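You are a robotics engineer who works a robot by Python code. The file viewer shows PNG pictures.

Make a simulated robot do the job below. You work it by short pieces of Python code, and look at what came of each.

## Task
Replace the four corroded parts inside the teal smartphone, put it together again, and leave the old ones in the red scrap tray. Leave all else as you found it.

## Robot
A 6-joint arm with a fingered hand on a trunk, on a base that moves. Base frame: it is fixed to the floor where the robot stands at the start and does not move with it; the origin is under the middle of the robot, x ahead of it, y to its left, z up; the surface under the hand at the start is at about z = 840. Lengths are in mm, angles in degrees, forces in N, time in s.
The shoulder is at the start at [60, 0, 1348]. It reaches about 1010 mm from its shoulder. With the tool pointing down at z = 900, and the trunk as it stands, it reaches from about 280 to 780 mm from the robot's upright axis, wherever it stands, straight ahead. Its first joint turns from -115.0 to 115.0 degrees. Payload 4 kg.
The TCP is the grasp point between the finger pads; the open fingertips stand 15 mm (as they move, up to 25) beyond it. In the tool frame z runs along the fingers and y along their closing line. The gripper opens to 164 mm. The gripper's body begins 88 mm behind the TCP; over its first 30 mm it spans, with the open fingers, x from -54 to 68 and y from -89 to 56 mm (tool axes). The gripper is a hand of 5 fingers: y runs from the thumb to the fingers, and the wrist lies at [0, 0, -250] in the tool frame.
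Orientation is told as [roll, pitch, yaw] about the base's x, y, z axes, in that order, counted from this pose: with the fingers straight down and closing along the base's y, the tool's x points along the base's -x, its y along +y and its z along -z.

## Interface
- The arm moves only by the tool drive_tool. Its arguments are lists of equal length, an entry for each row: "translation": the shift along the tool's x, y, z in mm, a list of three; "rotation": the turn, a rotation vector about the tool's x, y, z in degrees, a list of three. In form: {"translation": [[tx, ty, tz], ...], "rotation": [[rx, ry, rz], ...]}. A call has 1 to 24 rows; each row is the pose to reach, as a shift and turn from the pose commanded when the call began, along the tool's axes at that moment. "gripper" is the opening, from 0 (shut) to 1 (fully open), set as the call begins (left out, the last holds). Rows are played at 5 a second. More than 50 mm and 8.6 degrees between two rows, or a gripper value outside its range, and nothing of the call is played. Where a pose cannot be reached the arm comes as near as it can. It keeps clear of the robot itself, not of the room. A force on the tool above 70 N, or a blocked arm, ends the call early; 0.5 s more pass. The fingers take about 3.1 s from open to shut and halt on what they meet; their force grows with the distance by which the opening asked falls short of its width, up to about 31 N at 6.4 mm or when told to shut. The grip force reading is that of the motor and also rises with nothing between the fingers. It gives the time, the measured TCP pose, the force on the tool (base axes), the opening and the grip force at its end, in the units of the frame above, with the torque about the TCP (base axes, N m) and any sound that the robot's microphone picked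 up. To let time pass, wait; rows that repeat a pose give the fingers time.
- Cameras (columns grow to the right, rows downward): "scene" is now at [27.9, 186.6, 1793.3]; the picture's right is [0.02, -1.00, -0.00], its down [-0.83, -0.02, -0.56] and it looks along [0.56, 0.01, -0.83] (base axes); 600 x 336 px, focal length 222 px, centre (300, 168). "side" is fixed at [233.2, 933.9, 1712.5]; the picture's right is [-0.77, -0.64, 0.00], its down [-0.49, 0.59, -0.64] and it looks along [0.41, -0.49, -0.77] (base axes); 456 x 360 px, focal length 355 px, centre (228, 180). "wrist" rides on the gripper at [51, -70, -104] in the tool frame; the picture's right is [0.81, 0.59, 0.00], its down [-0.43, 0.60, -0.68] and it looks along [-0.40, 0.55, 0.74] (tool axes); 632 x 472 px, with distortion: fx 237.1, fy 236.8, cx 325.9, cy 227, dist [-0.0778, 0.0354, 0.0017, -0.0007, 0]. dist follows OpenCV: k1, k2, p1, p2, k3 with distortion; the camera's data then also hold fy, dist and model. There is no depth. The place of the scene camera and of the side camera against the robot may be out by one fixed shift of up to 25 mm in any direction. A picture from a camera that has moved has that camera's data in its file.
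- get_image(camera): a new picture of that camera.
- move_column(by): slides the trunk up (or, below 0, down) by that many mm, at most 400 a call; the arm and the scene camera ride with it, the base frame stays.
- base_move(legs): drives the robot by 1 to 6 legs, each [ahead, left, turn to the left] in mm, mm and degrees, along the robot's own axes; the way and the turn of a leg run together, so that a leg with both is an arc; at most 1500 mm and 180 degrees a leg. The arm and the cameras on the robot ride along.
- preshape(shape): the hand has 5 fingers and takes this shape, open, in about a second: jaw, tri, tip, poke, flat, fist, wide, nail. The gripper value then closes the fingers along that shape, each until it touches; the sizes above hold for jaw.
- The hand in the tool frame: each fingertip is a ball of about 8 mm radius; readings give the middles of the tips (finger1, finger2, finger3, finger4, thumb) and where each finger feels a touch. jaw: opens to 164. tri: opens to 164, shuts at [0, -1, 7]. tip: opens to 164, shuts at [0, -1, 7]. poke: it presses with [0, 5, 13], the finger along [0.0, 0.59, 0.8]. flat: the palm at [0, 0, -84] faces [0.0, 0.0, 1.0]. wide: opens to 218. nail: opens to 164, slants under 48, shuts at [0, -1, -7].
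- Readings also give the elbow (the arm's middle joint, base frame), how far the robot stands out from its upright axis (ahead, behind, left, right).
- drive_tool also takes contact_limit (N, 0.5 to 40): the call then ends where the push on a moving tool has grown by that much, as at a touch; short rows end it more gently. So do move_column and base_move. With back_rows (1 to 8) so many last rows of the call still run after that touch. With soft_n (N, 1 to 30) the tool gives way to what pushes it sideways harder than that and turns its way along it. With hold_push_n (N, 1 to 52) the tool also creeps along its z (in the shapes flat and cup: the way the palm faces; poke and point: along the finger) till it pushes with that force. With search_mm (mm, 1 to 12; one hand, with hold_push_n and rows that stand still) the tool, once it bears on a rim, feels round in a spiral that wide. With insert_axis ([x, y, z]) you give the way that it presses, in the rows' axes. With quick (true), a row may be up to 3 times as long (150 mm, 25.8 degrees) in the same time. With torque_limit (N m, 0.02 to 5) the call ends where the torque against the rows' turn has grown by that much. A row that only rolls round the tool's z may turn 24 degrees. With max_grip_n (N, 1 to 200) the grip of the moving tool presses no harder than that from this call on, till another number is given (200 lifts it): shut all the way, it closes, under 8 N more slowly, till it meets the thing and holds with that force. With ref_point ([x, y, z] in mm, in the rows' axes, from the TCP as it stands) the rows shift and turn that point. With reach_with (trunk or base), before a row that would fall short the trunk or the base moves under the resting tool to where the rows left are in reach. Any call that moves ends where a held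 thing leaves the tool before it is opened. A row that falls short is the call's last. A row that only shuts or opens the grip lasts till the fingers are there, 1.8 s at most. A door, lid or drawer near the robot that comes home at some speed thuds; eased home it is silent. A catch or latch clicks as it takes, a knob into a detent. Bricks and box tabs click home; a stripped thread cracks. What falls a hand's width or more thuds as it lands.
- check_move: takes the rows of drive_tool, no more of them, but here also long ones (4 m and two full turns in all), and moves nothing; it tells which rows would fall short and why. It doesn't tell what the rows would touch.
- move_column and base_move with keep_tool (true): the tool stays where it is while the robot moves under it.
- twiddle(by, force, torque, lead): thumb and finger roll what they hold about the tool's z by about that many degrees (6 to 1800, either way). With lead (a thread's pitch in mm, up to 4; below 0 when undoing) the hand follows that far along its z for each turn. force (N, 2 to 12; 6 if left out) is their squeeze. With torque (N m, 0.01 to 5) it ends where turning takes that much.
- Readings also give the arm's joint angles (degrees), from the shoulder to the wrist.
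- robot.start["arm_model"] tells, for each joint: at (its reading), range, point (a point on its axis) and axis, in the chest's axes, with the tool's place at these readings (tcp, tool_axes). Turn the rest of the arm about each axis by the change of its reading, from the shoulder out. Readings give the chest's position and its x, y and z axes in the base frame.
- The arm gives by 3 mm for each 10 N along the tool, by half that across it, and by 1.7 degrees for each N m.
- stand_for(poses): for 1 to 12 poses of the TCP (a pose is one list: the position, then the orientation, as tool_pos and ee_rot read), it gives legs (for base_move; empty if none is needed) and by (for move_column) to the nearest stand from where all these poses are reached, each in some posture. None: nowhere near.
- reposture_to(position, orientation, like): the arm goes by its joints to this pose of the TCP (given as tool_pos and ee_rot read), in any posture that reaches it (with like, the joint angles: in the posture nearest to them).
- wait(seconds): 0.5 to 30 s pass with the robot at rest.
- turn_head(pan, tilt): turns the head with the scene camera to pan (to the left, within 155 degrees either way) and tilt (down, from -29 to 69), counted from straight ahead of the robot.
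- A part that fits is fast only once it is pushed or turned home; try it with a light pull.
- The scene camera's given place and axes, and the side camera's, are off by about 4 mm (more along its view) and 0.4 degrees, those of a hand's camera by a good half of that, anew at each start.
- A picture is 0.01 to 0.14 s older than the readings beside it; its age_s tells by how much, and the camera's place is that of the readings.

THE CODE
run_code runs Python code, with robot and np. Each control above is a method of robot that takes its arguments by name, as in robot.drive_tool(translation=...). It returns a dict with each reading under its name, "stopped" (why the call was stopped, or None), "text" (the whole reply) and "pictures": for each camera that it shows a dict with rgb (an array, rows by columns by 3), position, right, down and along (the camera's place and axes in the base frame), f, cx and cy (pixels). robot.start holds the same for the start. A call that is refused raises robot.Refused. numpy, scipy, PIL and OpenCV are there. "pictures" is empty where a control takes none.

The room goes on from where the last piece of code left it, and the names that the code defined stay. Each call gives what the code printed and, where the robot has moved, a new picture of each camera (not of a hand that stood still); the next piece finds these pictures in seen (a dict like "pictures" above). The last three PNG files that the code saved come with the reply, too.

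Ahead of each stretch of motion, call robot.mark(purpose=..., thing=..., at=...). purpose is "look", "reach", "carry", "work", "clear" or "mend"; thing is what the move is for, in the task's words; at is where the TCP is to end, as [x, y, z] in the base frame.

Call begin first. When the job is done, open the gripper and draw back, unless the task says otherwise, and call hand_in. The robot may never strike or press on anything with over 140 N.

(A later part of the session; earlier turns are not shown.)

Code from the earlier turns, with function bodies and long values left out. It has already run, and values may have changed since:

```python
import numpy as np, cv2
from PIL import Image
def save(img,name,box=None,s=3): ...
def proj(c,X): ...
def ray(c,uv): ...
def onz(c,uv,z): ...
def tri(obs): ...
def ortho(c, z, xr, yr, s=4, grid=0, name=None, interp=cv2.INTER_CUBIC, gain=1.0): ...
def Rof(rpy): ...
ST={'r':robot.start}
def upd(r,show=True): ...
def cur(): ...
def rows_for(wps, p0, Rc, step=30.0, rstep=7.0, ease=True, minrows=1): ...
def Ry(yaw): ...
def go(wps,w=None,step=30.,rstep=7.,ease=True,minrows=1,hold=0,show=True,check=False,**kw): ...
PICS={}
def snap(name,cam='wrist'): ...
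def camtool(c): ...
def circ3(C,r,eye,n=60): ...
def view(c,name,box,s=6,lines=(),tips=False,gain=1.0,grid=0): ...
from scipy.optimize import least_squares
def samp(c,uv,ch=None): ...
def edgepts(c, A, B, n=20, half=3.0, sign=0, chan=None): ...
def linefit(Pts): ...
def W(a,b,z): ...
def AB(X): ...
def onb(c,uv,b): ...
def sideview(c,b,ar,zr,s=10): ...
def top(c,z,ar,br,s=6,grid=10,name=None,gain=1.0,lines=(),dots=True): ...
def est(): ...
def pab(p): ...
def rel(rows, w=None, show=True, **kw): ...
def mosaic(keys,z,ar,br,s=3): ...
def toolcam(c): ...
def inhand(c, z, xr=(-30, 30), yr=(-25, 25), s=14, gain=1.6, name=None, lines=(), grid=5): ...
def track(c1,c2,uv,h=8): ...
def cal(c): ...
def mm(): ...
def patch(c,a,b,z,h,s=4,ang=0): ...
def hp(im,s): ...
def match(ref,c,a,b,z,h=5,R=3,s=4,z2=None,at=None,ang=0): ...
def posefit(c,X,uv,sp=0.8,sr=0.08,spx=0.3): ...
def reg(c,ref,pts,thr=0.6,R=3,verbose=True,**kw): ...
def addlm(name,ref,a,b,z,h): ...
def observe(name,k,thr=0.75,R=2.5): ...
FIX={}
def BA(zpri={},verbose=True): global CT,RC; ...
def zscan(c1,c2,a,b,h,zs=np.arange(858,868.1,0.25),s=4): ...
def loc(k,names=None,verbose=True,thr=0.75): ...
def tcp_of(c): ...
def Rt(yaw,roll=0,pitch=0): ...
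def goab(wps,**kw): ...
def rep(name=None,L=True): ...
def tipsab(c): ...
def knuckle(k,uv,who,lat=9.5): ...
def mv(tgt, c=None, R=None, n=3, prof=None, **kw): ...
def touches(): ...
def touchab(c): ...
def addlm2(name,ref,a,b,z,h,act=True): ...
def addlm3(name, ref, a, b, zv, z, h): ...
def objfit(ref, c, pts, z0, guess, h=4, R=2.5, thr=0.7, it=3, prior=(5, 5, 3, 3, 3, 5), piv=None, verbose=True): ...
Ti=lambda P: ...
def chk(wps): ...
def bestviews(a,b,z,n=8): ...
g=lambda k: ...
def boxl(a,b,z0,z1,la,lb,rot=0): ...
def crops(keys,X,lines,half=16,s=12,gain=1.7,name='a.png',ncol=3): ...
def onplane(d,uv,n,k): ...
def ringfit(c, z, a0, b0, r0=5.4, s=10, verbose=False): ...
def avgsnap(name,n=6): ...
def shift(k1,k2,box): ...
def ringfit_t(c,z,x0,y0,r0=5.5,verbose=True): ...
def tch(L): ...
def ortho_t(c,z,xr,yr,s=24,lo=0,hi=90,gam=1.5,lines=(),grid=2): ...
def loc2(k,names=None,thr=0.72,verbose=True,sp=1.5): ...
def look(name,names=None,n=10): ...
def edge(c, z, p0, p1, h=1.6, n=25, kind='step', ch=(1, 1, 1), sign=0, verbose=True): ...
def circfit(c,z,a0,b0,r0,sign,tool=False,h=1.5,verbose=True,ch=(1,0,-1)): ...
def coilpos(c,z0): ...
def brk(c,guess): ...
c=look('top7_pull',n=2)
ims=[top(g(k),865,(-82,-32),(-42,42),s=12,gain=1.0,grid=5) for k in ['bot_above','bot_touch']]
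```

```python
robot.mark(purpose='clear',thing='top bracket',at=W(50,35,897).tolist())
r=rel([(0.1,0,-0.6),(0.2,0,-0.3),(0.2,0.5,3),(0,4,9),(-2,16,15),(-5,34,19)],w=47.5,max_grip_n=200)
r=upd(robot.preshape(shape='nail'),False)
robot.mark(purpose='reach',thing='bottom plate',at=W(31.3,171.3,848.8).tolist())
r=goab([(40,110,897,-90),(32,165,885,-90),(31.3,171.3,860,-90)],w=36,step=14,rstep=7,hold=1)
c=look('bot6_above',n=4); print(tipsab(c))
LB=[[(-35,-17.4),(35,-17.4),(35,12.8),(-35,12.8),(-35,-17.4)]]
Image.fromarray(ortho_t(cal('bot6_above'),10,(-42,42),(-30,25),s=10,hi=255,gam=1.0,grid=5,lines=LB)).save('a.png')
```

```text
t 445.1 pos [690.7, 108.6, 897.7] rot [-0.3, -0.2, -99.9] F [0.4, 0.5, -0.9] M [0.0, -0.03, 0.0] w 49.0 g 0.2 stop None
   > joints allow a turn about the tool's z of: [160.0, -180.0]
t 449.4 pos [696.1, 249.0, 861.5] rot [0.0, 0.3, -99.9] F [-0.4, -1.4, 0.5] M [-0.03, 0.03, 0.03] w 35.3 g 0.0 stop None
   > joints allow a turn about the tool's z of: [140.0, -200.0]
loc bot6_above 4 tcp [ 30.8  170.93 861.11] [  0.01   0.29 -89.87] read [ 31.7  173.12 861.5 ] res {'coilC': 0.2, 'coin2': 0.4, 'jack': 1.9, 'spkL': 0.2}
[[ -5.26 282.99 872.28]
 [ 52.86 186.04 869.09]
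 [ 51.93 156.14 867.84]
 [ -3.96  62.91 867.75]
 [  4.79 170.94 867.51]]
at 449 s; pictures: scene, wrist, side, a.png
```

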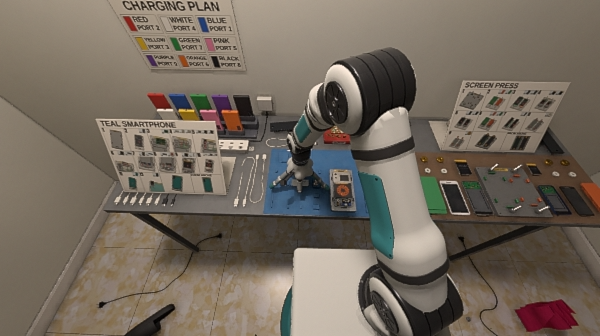

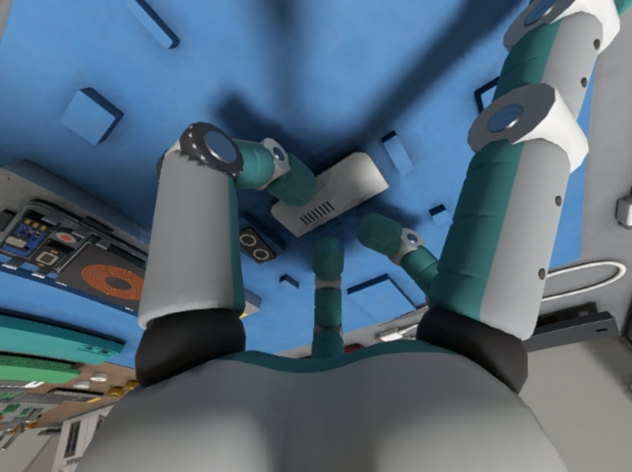

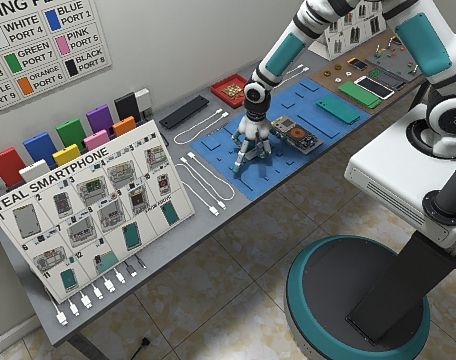

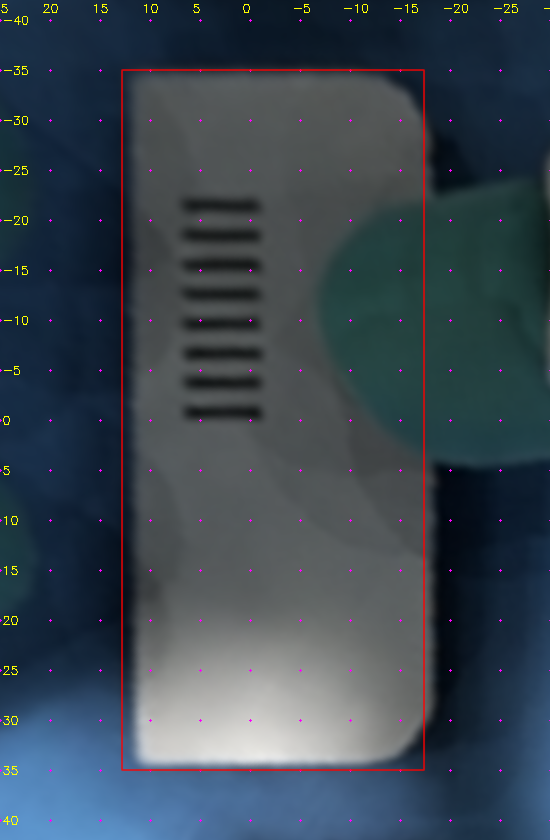

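```python
r=rel([(-0.5,-0.3,-4.5),(-0.9,-0.5,-8.5),(-0.9,-0.5,-10.8),(-0.9,-0.5,-11.9),(-0.9,-0.5,-11.9),(-0.9,-0.5,-11.9)])
avgsnap('bot6_touch',4); c=cal('bot6_touch'); touchab(c); print(mm(),ST['r']['fingertips'])
ims=[ortho_t(cal(k),-1,(-42,42),(-30,25),s=10,hi=255,gam=1.0,grid=5,lines=LB) for k in ['bot6_touch','bot2_touch']]
Image.fromarray(np.hstack(ims)).save('a.png')
```

```text
t 450.7 pos [694.4, 246.6, 849.0] rot [0.1, 0.3, -99.9] F [-0.2, -0.3, -0.5] M [0.01, 0.01, 0.01] w 35.1 g 0.1 stop None
   > mean force: [-0.05, 0.02, 0.07]
   > joints allow a turn about the tool's z of: [140.0, -200.0]
[ 30.44 170.46 849.  ] [[112.2, -35.8, -10.6], [15.9, 21.1, -7.9], [-14.8, 21.1, -6.8], [-107.8, -34.9, -6.6], [0.1, -26.0, -6.4]]
at 451 s; pictures: scene, wrist, side, a.png
```

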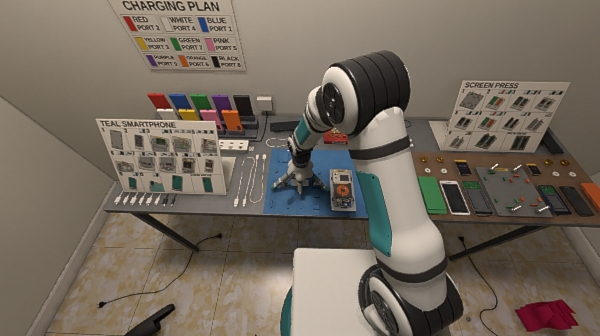

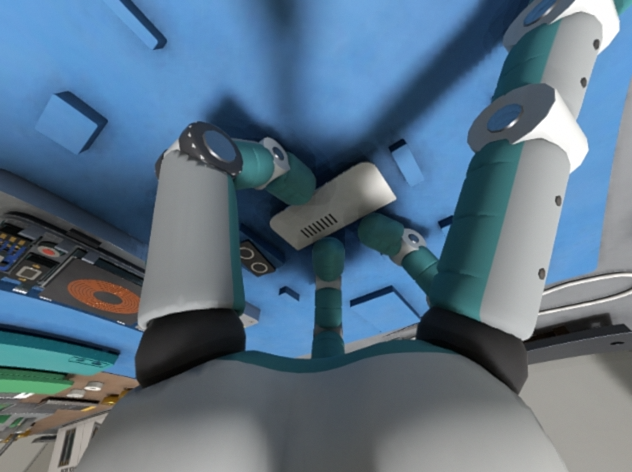

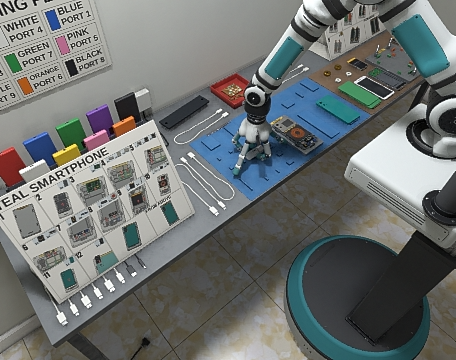

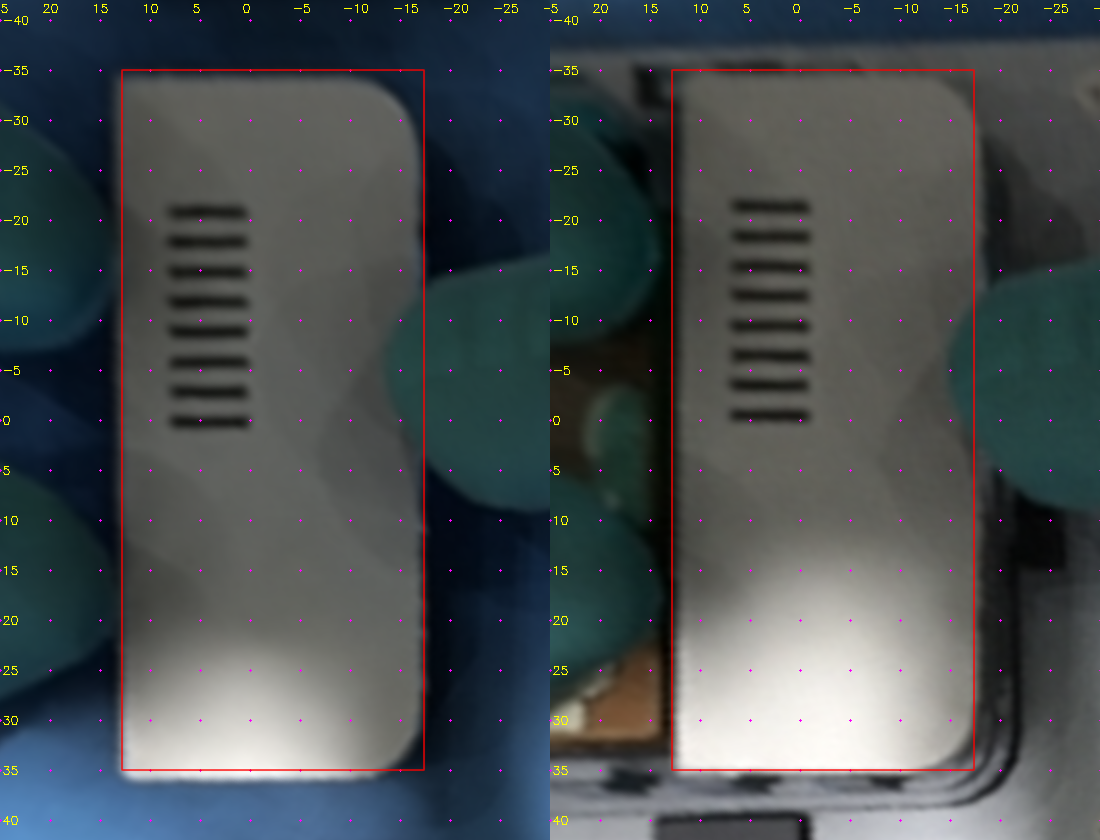

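```python
r=rel([(0.2,0.3,-0.4),(0.3,0.5,-0.8)]+[(0.3,0.5,-0.8)]*3,w=22,max_grip_n=4)
avgsnap('bot6_grip',2); c=cal('bot6_grip'); touchab(c); print(mm(),ST['r']['fingertips'])
if 25.3<r['width']<30 and r['grasp_force']>2.5:
    robot.mark(purpose='carry',thing='bottom plate',at=W(-55.6,0.6,864.5).tolist())
    r=rel([(0,0,2),(0,0,6),(0,0,11),(0,0,14),(0,0,14)]); avgsnap('bot6_l1',4); c=cal('bot6_l1'); touchab(c)
ims=[ortho_t(x,-1,(-42,42),(-30,25),s=10,hi=255,gam=1.0,grid=5,lines=LB) for x in [c,cal('bot2_up')]]
Image.fromarray(np.hstack(ims)).save('a.png')
```

```text
t 452.3 pos [694.2, 246.7, 848.9] rot [0.0, 0.3, -99.9] F [-0.7, -0.4, 3.4] M [0.04, 0.07, 0.01] w 28.4 g 3.7 stop None
   > mean force: [-0.63, 0.21, 2.52]
   > touch: [-, [13.7, 13.4, -0.6], [-11.8, 12.7, -0.9], -, [0.2, -17.6, -0.7]]
   > joints allow a turn about the tool's z of: [140.0, -200.0]
  touch f2 [ 43.59 184.25 849.57] off [ 1.  -4.9  7.5]
  touch f3 [ 42.96 158.75 849.74] off [-0.3 -5.1  7.3]
  touch th [ 12.63 170.67 849.6 ] off [0.2 3.5 7.3]
[ 30.23 170.52 848.9 ] [[104.7, -34.2, -3.7], [12.7, 18.3, -8.1], [-11.5, 17.8, -8.2], [-102.2, -32.6, -1.5], [0.0, -21.1, -8.0]]
t 453.8 pos [696.3, 247.8, 861.8] rot [0.1, 0.3, -99.9] F [0.1, 0.3, -0.3] M [-0.01, 0.01, -0.01] w 27.1 g 3.9 stop None
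   > touch: [-, [14.2, 13.5, -1.1], [-12.0, 12.8, -0.9], -, [-1.6, -17.1, -1.4]]
   > joints allow a turn about the tool's z of: [140.0, -200.0]
  touch f2 [ 45.56 186.2  863.  ] off [ 1.5 -4.8  7. ]
  touch f3 [ 44.93 160.   862.66] off [ 0.6 -5.2  6.1]
  touch th [ 15.   170.32 863.16] off [-1.5  4.4  5.3]
at 454 s; pictures: scene, wrist, side, a.png
```

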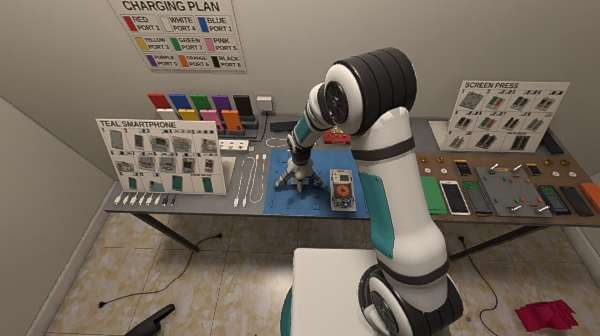

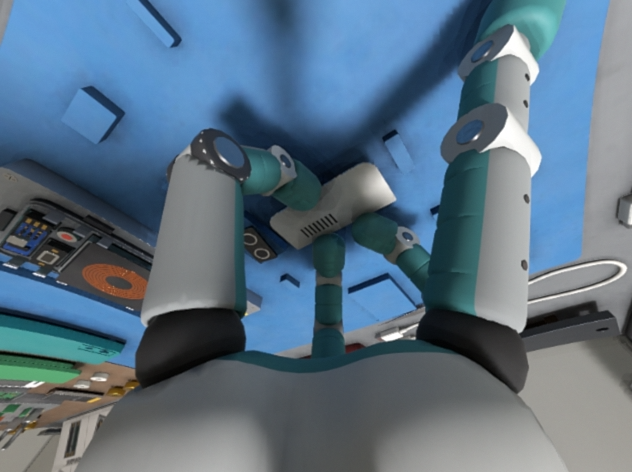

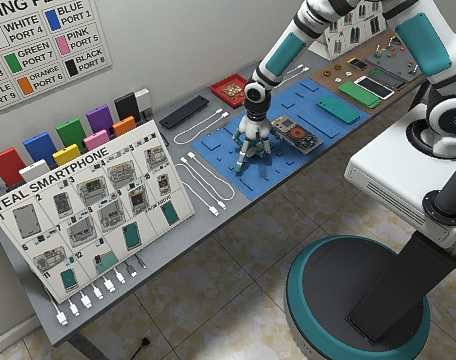

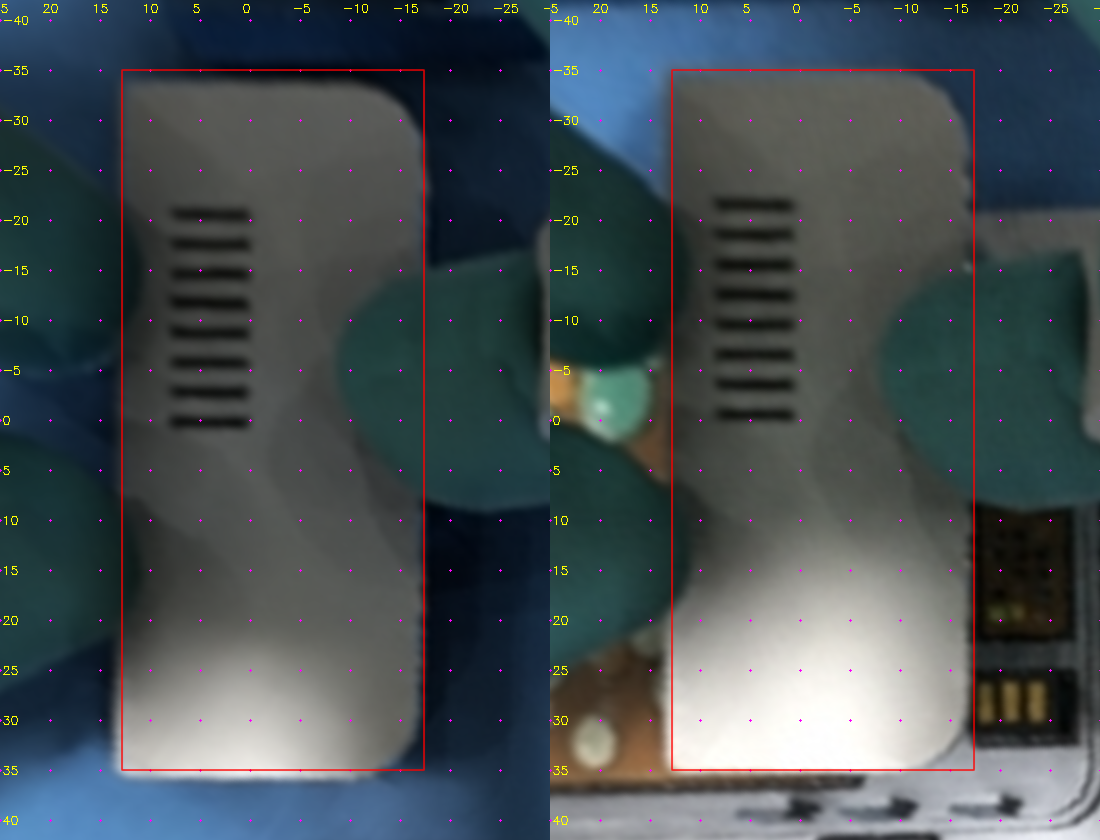

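```python
r=goab([(22,155,874,-90),(-35,60,879,-90,-1),(-54,5,876,-90,-2),(-55.7,-0.3,870,-90,-2)],step=22,rstep=7,hold=2)
c=look('bot6_over',n=6); touchab(c)
def botp(c,guess,tilt=2.0):
    ref=FIX['bot_touch']; z0=865.0; z=z0+guess[2]; out=[]
    def zz(a): return z+np.tan(np.radians(tilt))*(a+57.8)
    E=[((-42.75,32),(-42.75,24),'step'),((-72.8,27),(-72.8,12),'step'),((-46,35.6),(-64,35.6),'step'),((-46,-34),(-62,-34),'step'),((-49.3,0.1),(-54.3,0.1),'dark'),((-49.3,-20.7),(-54.3,-20.7),'dark'),((-49.3,-8.8),(-54.3,-8.8),'dark'),((-42.75,8),(-42.75,-4),'step')]
    for p0,p1,kd in E:
        zm=zz((p0[0]+p1[0])/2)
        e0,e1,_=edge(ref,z0,p0,p1,h=1.2,n=11,verbose=False,kind=kd); f0,f1,_=edge(c,zm,np.add(p0,guess[:2]),np.add(p1,guess[:2]),h=1.3,n=11,verbose=False,kind=kd)
        u=(e1-e0)/np.linalg.norm(e1-e0); v=np.array([-u[1],u[0]]); out+= [((e0+e1)/2,(f0+f1)/2,v,zm)]
    for b in (-3,-10,-17):
        m=match(ref,c,-51.7,b,z0,5,2.0,z2=zz(-51.7),at=(-51.7+guess[0],b+guess[1]))
        if m is not None and m[2]>0.7: out+=[(np.array([-51.7,b]),m[:2],np.array([1,0]),zz(-51.7))]
    p=pab(c['position']); piv=np.array([-57.8,0.8])
    def f(x):
        t=np.radians(x[3]); M=np.array([[np.cos(t),-np.sin(t)],[np.sin(t),np.cos(t)]]); R=[]
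        for e,q,v,zm in out:
            P=M@(e-piv)+piv+x[:2]; A=p[:2]+(P-p[:2])*(p[2]-zm)/(p[2]-z0-x[2]-np.tan(np.radians(tilt))*(e[0]+57.8)); R.append((A-q)@v)
        return np.r_[R,(x[2]-guess[2])*0.1]
    o=least_squares(f,list(guess)+[0],loss='cauchy',f_scale=0.15); print('bottom off',o.x.round(2),'res',o.fun.round(2)); return o.x
p=tcp_of(c)[0]; gs=(p[0]+55.7,p[1]+0.3,p[2]+1.1-865); print(gs); x=botp(c,gs)
ims=[top(c,865+x[2],(-82,-32),(-42,42),s=12,gain=1.0,grid=5),top(g('bot_touch'),865,(-82,-32),(-42,42),s=12,gain=1.0,grid=5)]
Image.fromarray(np.vstack(ims)).save('b.png')
```

```text
t 456.7 pos [578.7, 95.4, 869.7] rot [1.9, -0.3, -100.3] F [-0.2, 0.2, -0.5] M [0.01, -0.01, 0.02] w 27.1 g 3.9 stop None
   > mean force: [0.22, 0.18, 0.17]
   > touch: [-, [14.8, 13.1, -1.1], [-13.8, 12.2, -1.4], -, [-1.6, -17.1, -0.7]]
   > joints allow a turn about the tool's z of: [160.0, -180.0]
loc bot6_over 5 tcp [-55.88   1.02 870.15] [  1.9   -0.29 -90.27] read [-57.1    1.39 869.7 ] res {'frNL': 0.1, 'jigNL2': 0.1, 'scrNL2': 0.2, 'stopLb': 0.1, 'stopNL': 0.2}
  touch f2 [-42.75  15.76 871.61] off [ 2.1 -5.2  7. ]
  touch f3 [-43.8  -12.83 872.03] off [-2.  -4.3  6.2]
  touch th [-73.    -0.5  870.29] off [-1.   5.3  6. ]
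(np.float64(-0.17999999999999972), np.float64(1.32), np.float64(6.25))
bottom off [-0.66  1.43  6.74 -1.23] res [-0.06  0.2  -0.06 -0.01  0.01  0.04  0.01 -0.07  0.04  0.03 -0.03  0.05]
at 457 s; pictures: scene, wrist, side, b.png
```

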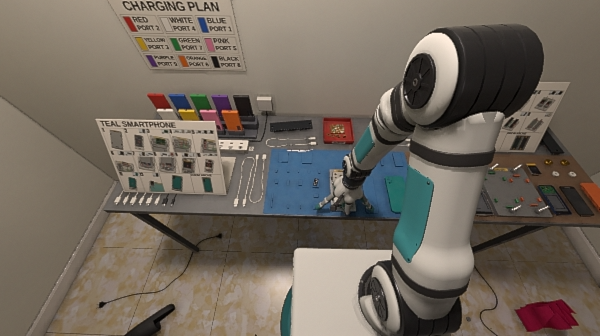

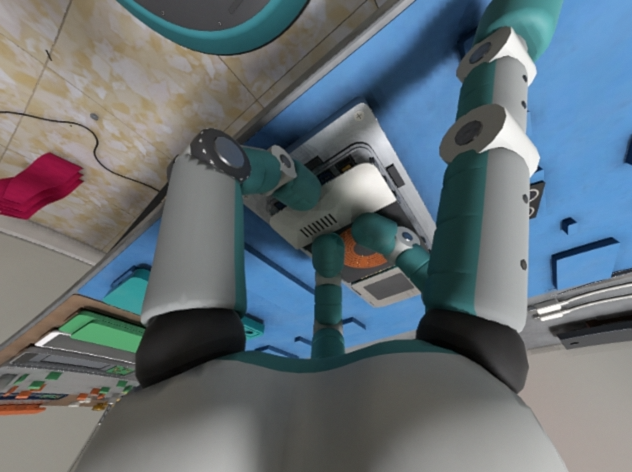

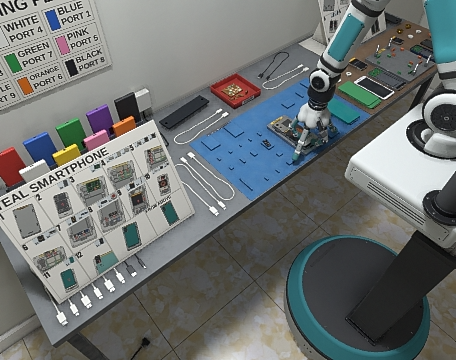

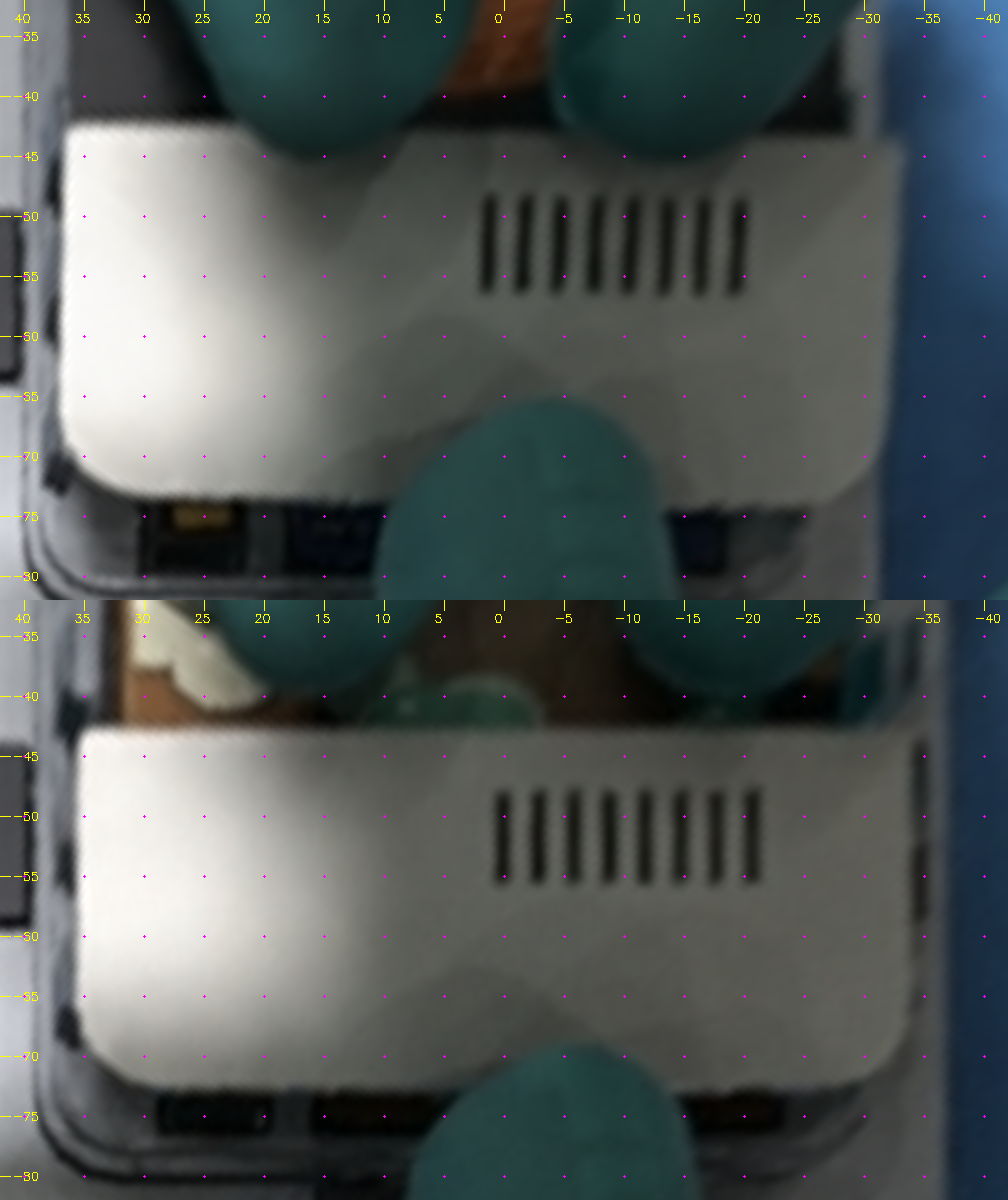

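```python
r=rel([(0.3,-0.7,-1.5,0.6),(0.5,-1.3,-3.4,1.15),(0.5,-1.3,-4.4,1.15),(0.5,-1.3,-4.4,1.15),(0.5,-1.3,-4.4,1.15)])
c=look('bot6_low',n=6); touchab(c); p=tcp_of(c)[0]; gs=(p[0]+55.3,p[1]+0.4,p[2]+1.4-865); print(gs); x=botp(c,gs)
ims=[top(c,865+x[2],(-82,-32),(-42,42),s=12,gain=1.0,grid=5),top(g('bot_touch'),865,(-82,-32),(-42,42),s=12,gain=1.0,grid=5)]
Image.fromarray(np.vstack(ims)).save('b.png')
```

```text
t 457.8 pos [580.2, 92.6, 865.6] rot [1.8, 0.0, -99.0] F [0.6, -0.1, 0.0] M [-0.01, 0.0, -0.01] w 28.3 g 3.9 stop None
   > mean force: [-0.3, -0.13, -0.48]
   > touch: [-, [14.3, 13.1, -0.7], [-13.2, 13.5, -0.9], -, [-1.1, -17.4, -0.1]]
   > joints allow a turn about the tool's z of: [160.0, -180.0]
loc bot6_low 5 tcp [-54.19  -1.08 866.67] [  1.8   -0.   -88.95] read [-55.13  -1.11 865.6 ] res {'frNL': 0.1, 'jigNL2': 0.1, 'scrNL2': 0.2, 'stopLb': 0.0, 'stopNL': 0.1}
  touch f2 [-41.38  13.46 867.78] off [ 1.6 -5.2  7.4]
  touch f3 [-40.48 -14.03 867.99] off [-0.6 -3.7  7.4]
  touch th [-71.56  -2.5  866.22] off [-0.5  4.7  8. ]
(np.float64(1.1099999999999994), np.float64(-0.68), np.float64(3.0699999999999363))
bottom off [ 1.42 -0.93  3.   -0.05] res [ 0.04 -0.04  0.02 -0.03 -0.02  0.04  0.   -0.03  0.02  0.02 -0.01 -0.01]
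at 458 s; pictures: scene, wrist, side, b.png
```

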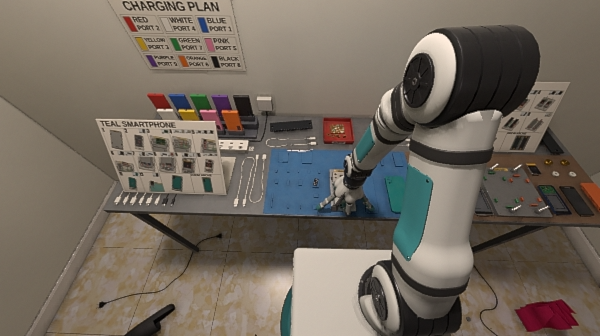

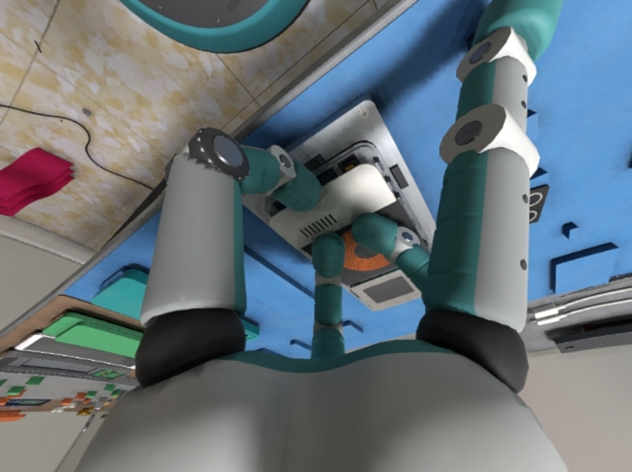

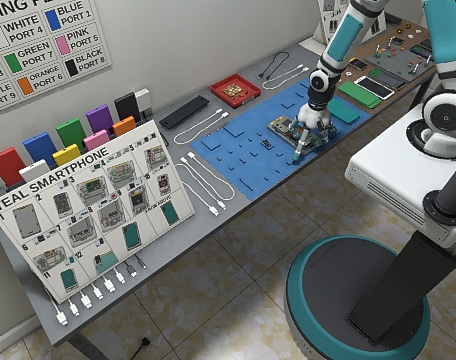

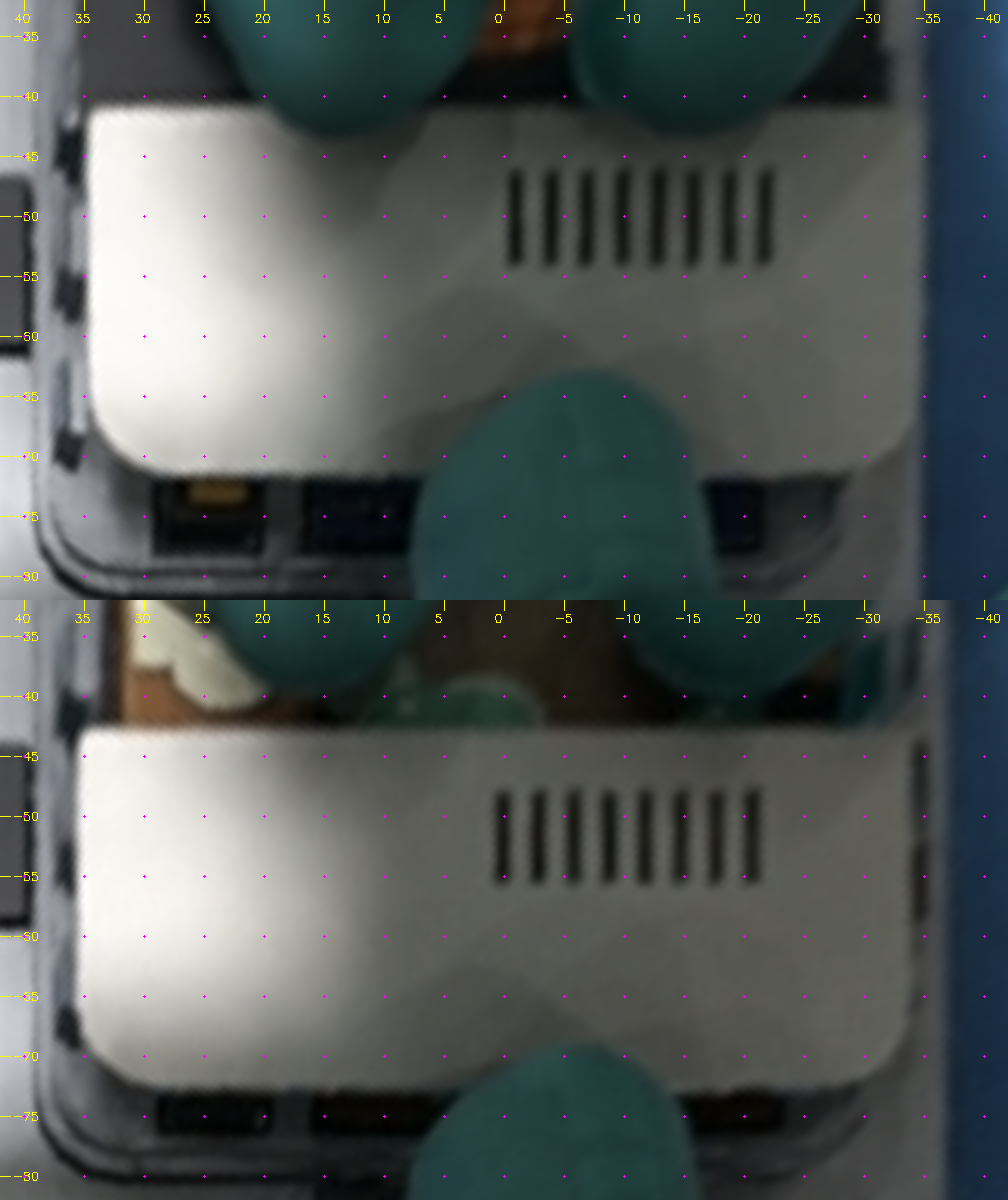

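```python
r=rel([(-0.5,0.3,-0.7),(-0.9,0.55,-1.7),(-0.9,0.55,-1.7),(-0.9,0.55,-1.7)])
c=look('bot6_low2',n=6); touchab(c); p=tcp_of(c)[0]; gs=(p[0]+55.5,p[1]+0.2,p[2]+1.35-865); print(gs); x=botp(c,gs)
```

```text
t 458.7 pos [579.3, 92.3, 864.1] rot [1.8, -0.1, -99.0] F [0.7, -0.3, -0.2] M [0.01, -0.02, -0.01] w 28.1 g 3.6 stop None
   > mean force: [0.44, 0.7, -0.34]
   > touch: [-, [14.0, 12.9, -0.4], [-12.9, 12.9, -1.3], -, [-1.4, -17.0, -0.2]]
   > joints allow a turn about the tool's z of: [160.0, -180.0]
loc bot6_low2 5 tcp [-55.85  -1.07 865.05] [  1.8   -0.1  -88.95] read [-55.97  -1.56 864.1 ] res {'frNL': 0.1, 'jigNL2': 0.1, 'scrNL2': 0.1, 'stopLb': 0.0, 'stopNL': 0.1}
  touch f2 [-43.22  13.16 865.83] off [ 1.3 -5.4  7.7]
  touch f3 [-42.76 -13.73 866.78] off [-0.3 -4.3  7. ]
  touch th [-72.81  -2.78 864.72] off [-0.8  5.1  7.9]
(np.float64(-0.3500000000000014), np.float64(-0.8700000000000001), np.float64(1.3999999999999773))
bottom off [-0.18 -0.93  1.39  0.22] res [ 0.06 -0.1   0.04 -0.89  0.    0.01 -0.02  0.01 -0.02  0.02 -0.   -0.  ]
at 459 s; pictures: scene, wrist, side
```

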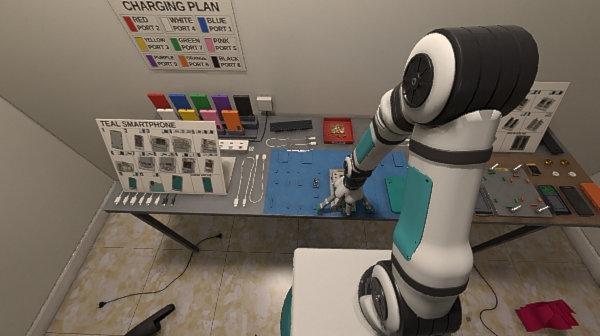

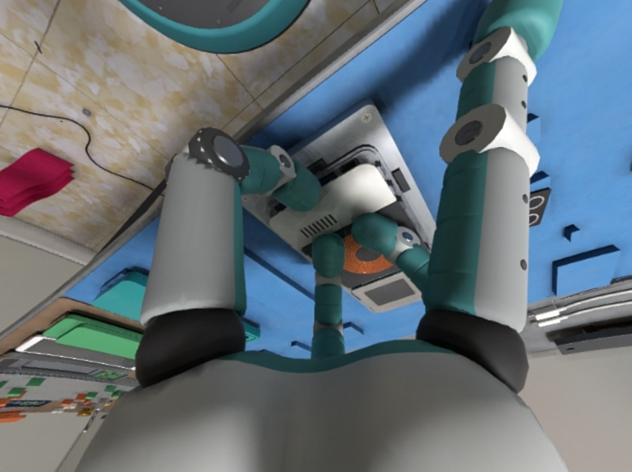

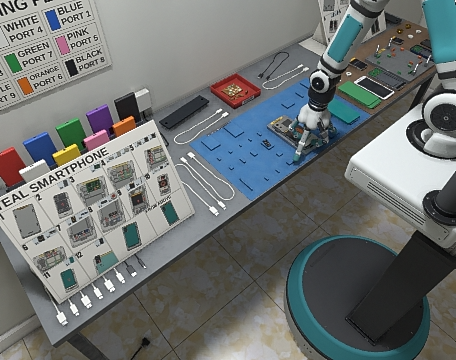

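```python
robot.mark(purpose='work',thing='bottom plate (press home)',at=W(-55.7,-0.2,863.6).tolist())
r=rel([(0.05,0.5,-0.3),(0.1,0.8,-0.9),(0.1,0.8,-1.5),(0.1,0.8,-1.5),(0.1,0.8,-1.5)])
c=look('bot6_in',n=4); touchab(c); p=tcp_of(c)[0]; gs=(p[0]+55.6,p[1]+0.2,max(0,p[2]+1.35-865)); print(gs); x=botp(c,gs,tilt=1)
ims=[top(c,865,(-82,-32),(-42,42),s=12,gain=1.0,grid=5),top(g('bot_touch'),865,(-82,-32),(-42,42),s=12,gain=1.0,grid=5)]
Image.fromarray(np.vstack(ims)).save('b.png')
```

```text
t 459.8 pos [577.4, 94.4, 864.7] rot [1.9, -0.1, -99.0] F [0.2, -0.8, 2.4] M [0.01, 0.0, 0.01] w 28.4 g 3.6 stop None
   > mean force: [0.92, -1.28, 2.19]
   > touch: [-, [14.0, 12.9, -1.0], [-13.1, 14.5, -1.1], -, [-1.2, -17.6, -2.1]]
   > joints allow a turn about the tool's z of: [160.0, -180.0]
loc bot6_in 5 tcp [-56.17   0.19 863.89] [  1.9   -0.1  -88.94] read [-58.2    0.17 864.7 ] res {'frNL': 0.1, 'jigNL2': 0.0, 'scrNL2': 0.1, 'stopLb': 0.1, 'stopNL': 0.1}
  touch f2 [-43.57  14.42 865.29] off [ 1.3 -5.4  7.1]
  touch f3 [-41.47 -12.64 865.49] off [-1.3 -3.3  7.4]
  touch th [-73.8   -1.34 865.41] off [-0.9  3.6  6. ]
(np.float64(-0.5700000000000003), np.float64(0.39), np.float64(0.2400000000000091))
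bottom off [-0.4   0.36  0.55  0.07] res [-0.03  0.04  0.01  0.05 -0.02 -0.01 -0.02  0.    0.    0.   -0.01  0.03]
at 460 s; pictures: scene, wrist, side, b.png
```

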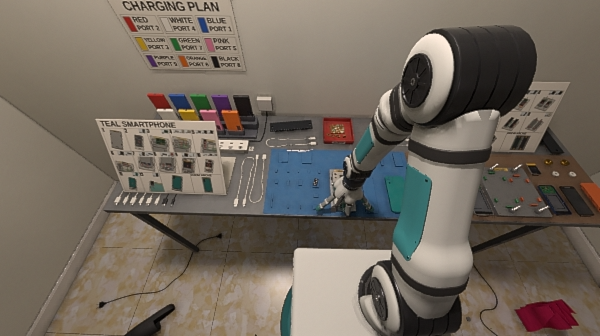

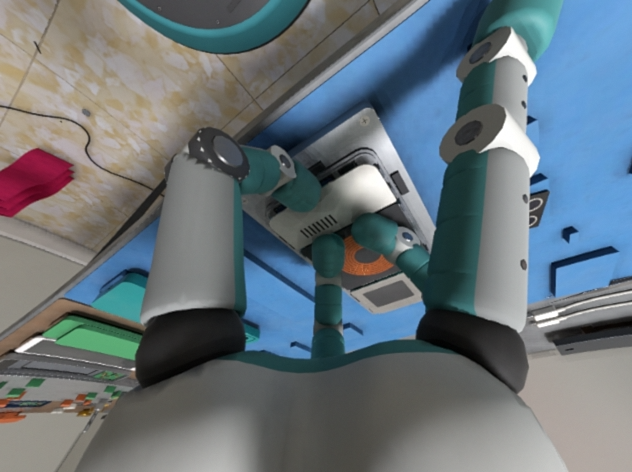

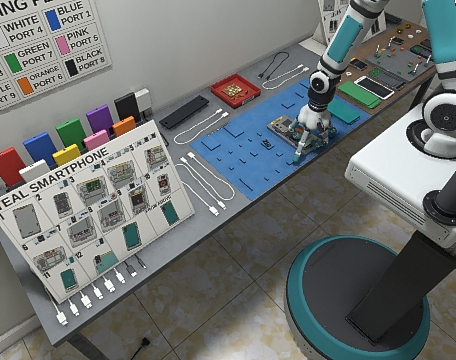

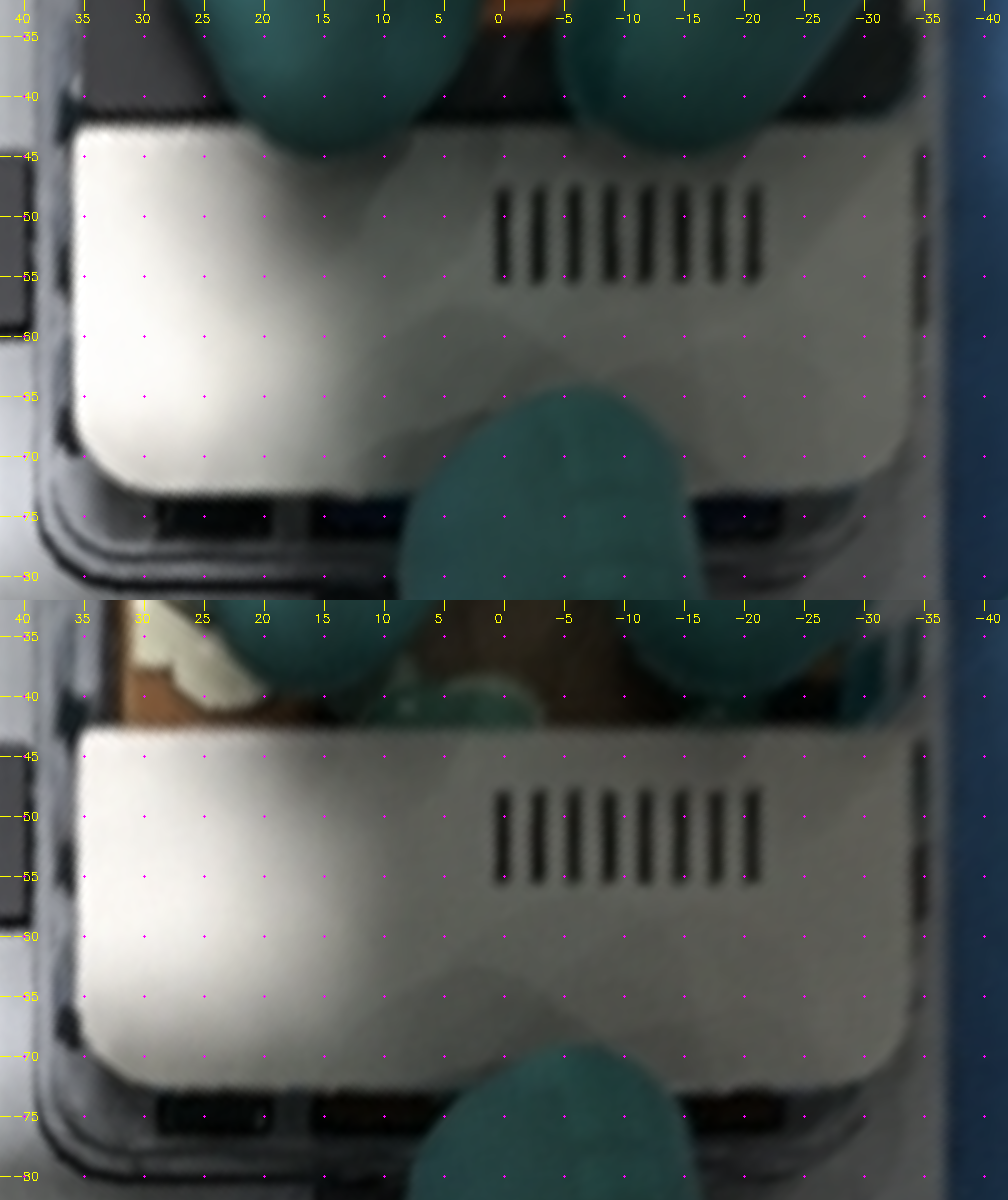

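```python
r=rel([(0.2,-0.15,-0.3),(0.35,-0.3,-0.7),(0.35,-0.3,-0.7),(0.35,-0.3,-0.7)])
c=look('bot6_in2',n=4); touchab(c); x=botp(c,(0,0,0.3),tilt=1)
ims=[top(c,865,(-82,-32),(-42,42),s=12,gain=1.0,grid=5),top(g('bot_touch'),865,(-82,-32),(-42,42),s=12,gain=1.0,grid=5)]
Image.fromarray(np.vstack(ims)).save('b.png')
```

```text
t 460.7 pos [577.6, 94.2, 864.4] rot [1.9, -0.1, -99.0] F [0.7, -0.2, 4.9] M [-0.03, -0.02, 0.05] w 29.0 g 4.4 stop None
   > mean force: [0.55, -0.74, 4.33]
   > touch: [-, [13.5, 13.4, -1.2], [-13.0, 13.7, -1.0], -, [0.4, -16.6, -2.0]]
   > joints allow a turn about the tool's z of: [160.0, -180.0]
loc bot6_in2 5 tcp [-56.03   0.07 863.58] [  1.91  -0.1  -88.95] read [-57.97   0.01 864.4 ] res {'frNL': 0.1, 'jigNL2': 0.1, 'scrNL2': 0.1, 'stopLb': 0.1, 'stopNL': 0.2}
  touch f2 [-42.93  13.82 865.2 ] off [ 0.8 -4.9  6.9]
  touch f3 [-42.14 -12.67 865.05] off [-1.4 -3.3  7.2]
  touch th [-72.69   0.17 865.02] off [0.  5.9 6.3]
bottom off [-0.56  0.34  0.65  0.22] res [-0.04  0.15 -0.01  0.11 -0.02 -0.03 -0.01 -0.1   0.02  0.01  0.    0.04]
at 461 s; pictures: scene, wrist, side, b.png
```

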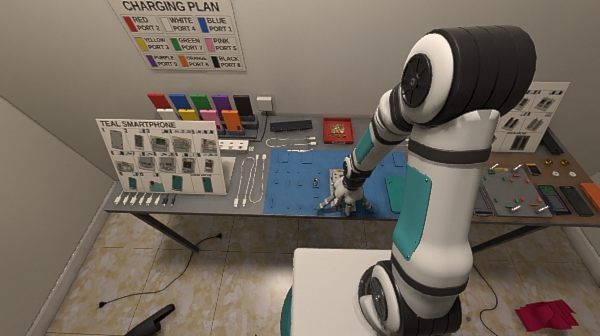

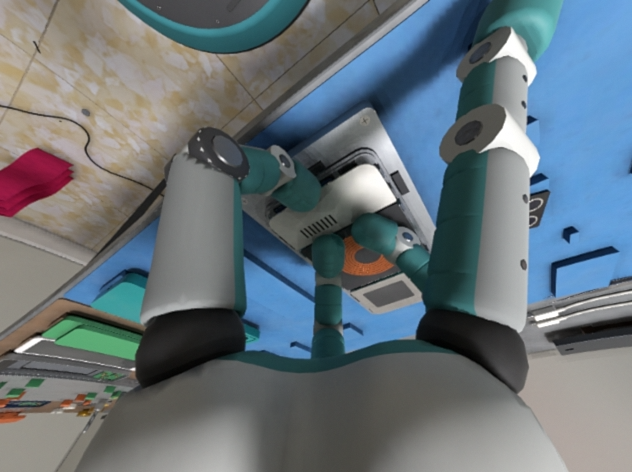

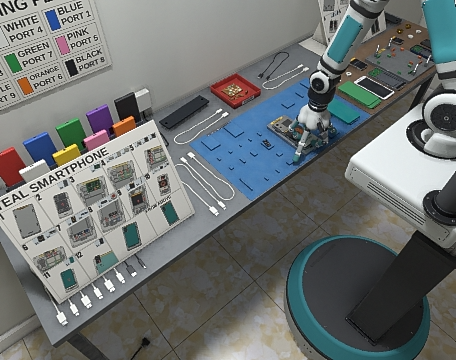

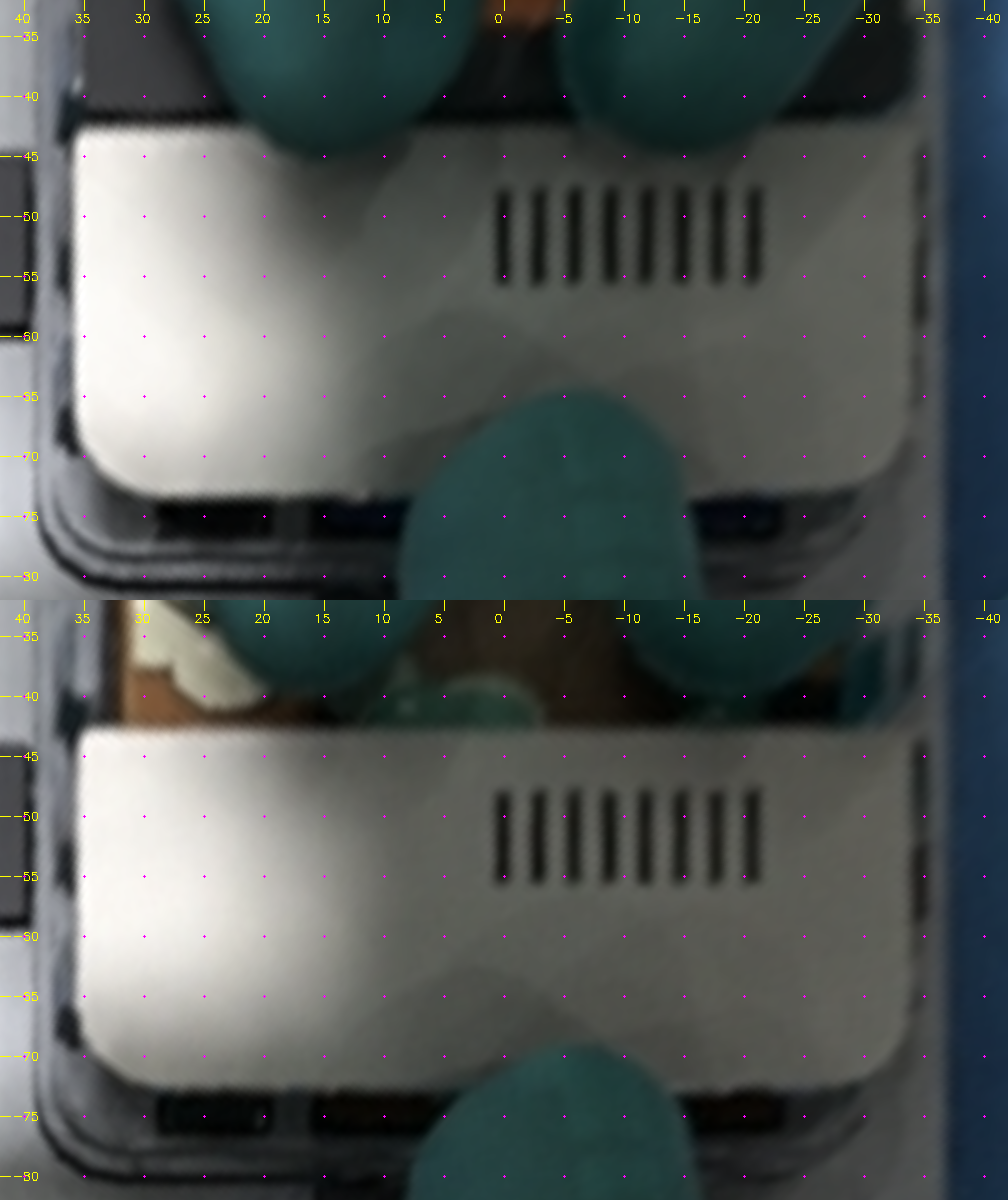

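```python
r=rel([(0.1,-0.05,0.5),(0.25,-0.15,0.9),(0.25,-0.15,0.9),(0.25,-0.15,0.9)])
c=look('bot6_in3',n=4); touchab(c); x=botp(c,(0,0,0.5),tilt=2)
if 'snap' not in r['text'] and abs(x[0])<0.6 and abs(x[1])<0.6:
    r=rel([(0,0,0)]*3,w=36,max_grip_n=200)
    c=look('bot6_rel',n=4); touchab(c); x=botp(c,(0,0,0.1),tilt=0)
ims=[top(c,865,(-82,-32),(-42,42),s=12,gain=1.0,grid=5),top(g('bot_touch'),865,(-82,-32),(-42,42),s=12,gain=1.0,grid=5)]
Image.fromarray(np.vstack(ims)).save('b.png')
```

```text
t 461.6 pos [578.9, 93.2, 863.5] rot [1.8, -0.1, -99.0] F [0.7, 1.1, 1.2] M [0.01, 0.04, -0.02] w 28.7 g 4.0 stop None
   > mean force: [0.75, 0.7, 1.14]
   > touch: [-, [13.6, 13.5, -1.7], [-13.1, 12.6, -1.0], -, [-0.1, -16.5, -1.8]]
   > joints allow a turn about the tool's z of: [160.0, -180.0]
loc bot6_in3 5 tcp [-55.95  -0.89 864.06] [  1.8   -0.1  -88.95] read [-56.52  -0.75 863.5 ] res {'frNL': 0.2, 'jigNL2': 0.1, 'scrNL2': 0.1, 'stopLb': 0.1, 'stopNL': 0.0}
  touch f2 [-42.76  12.96 866.16] off [ 0.9 -4.8  6.4]
  touch f3 [-43.15 -13.75 865.47] off [-1.5 -5.8  6.6]
  touch th [-72.49  -1.29 865.34] off [0.2 4.4 5.6]
bottom off [-0.35 -0.6   0.68  0.19] res [-0.02  0.05 -0.01  0.07  0.   -0.02 -0.04 -0.09  0.04  0.    0.    0.02]
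t 463.2 pos [578.7, 93.0, 863.3] rot [1.8, 0.0, -99.0] F [-1.0, 0.1, -0.4] M [0.0, 0.0, -0.01] w 35.8 g 0.1 stop None
   > mean force: [0.1, 0.19, 0.7]
   > joints allow a turn about the tool's z of: [160.0, -180.0]
loc bot6_rel 6 tcp [-56.13  -1.05 863.97] [  1.8    0.01 -88.97] read [-56.68  -0.98 863.3 ] res {'frNL': 0.2, 'jigNL2': 0.1, 'scrNL2': 0.2, 'scrNR': 1.0, 'stopLb': 0.1, 'stopNL': 0.1}
bottom off [0.03 0.19 1.23 0.81] res [-0.01  0.03 -0.    0.04  0.02 -0.04 -0.02 -0.03 -0.02  0.    0.02  0.11]
at 463 s; pictures: scene, wrist, side, b.png
```

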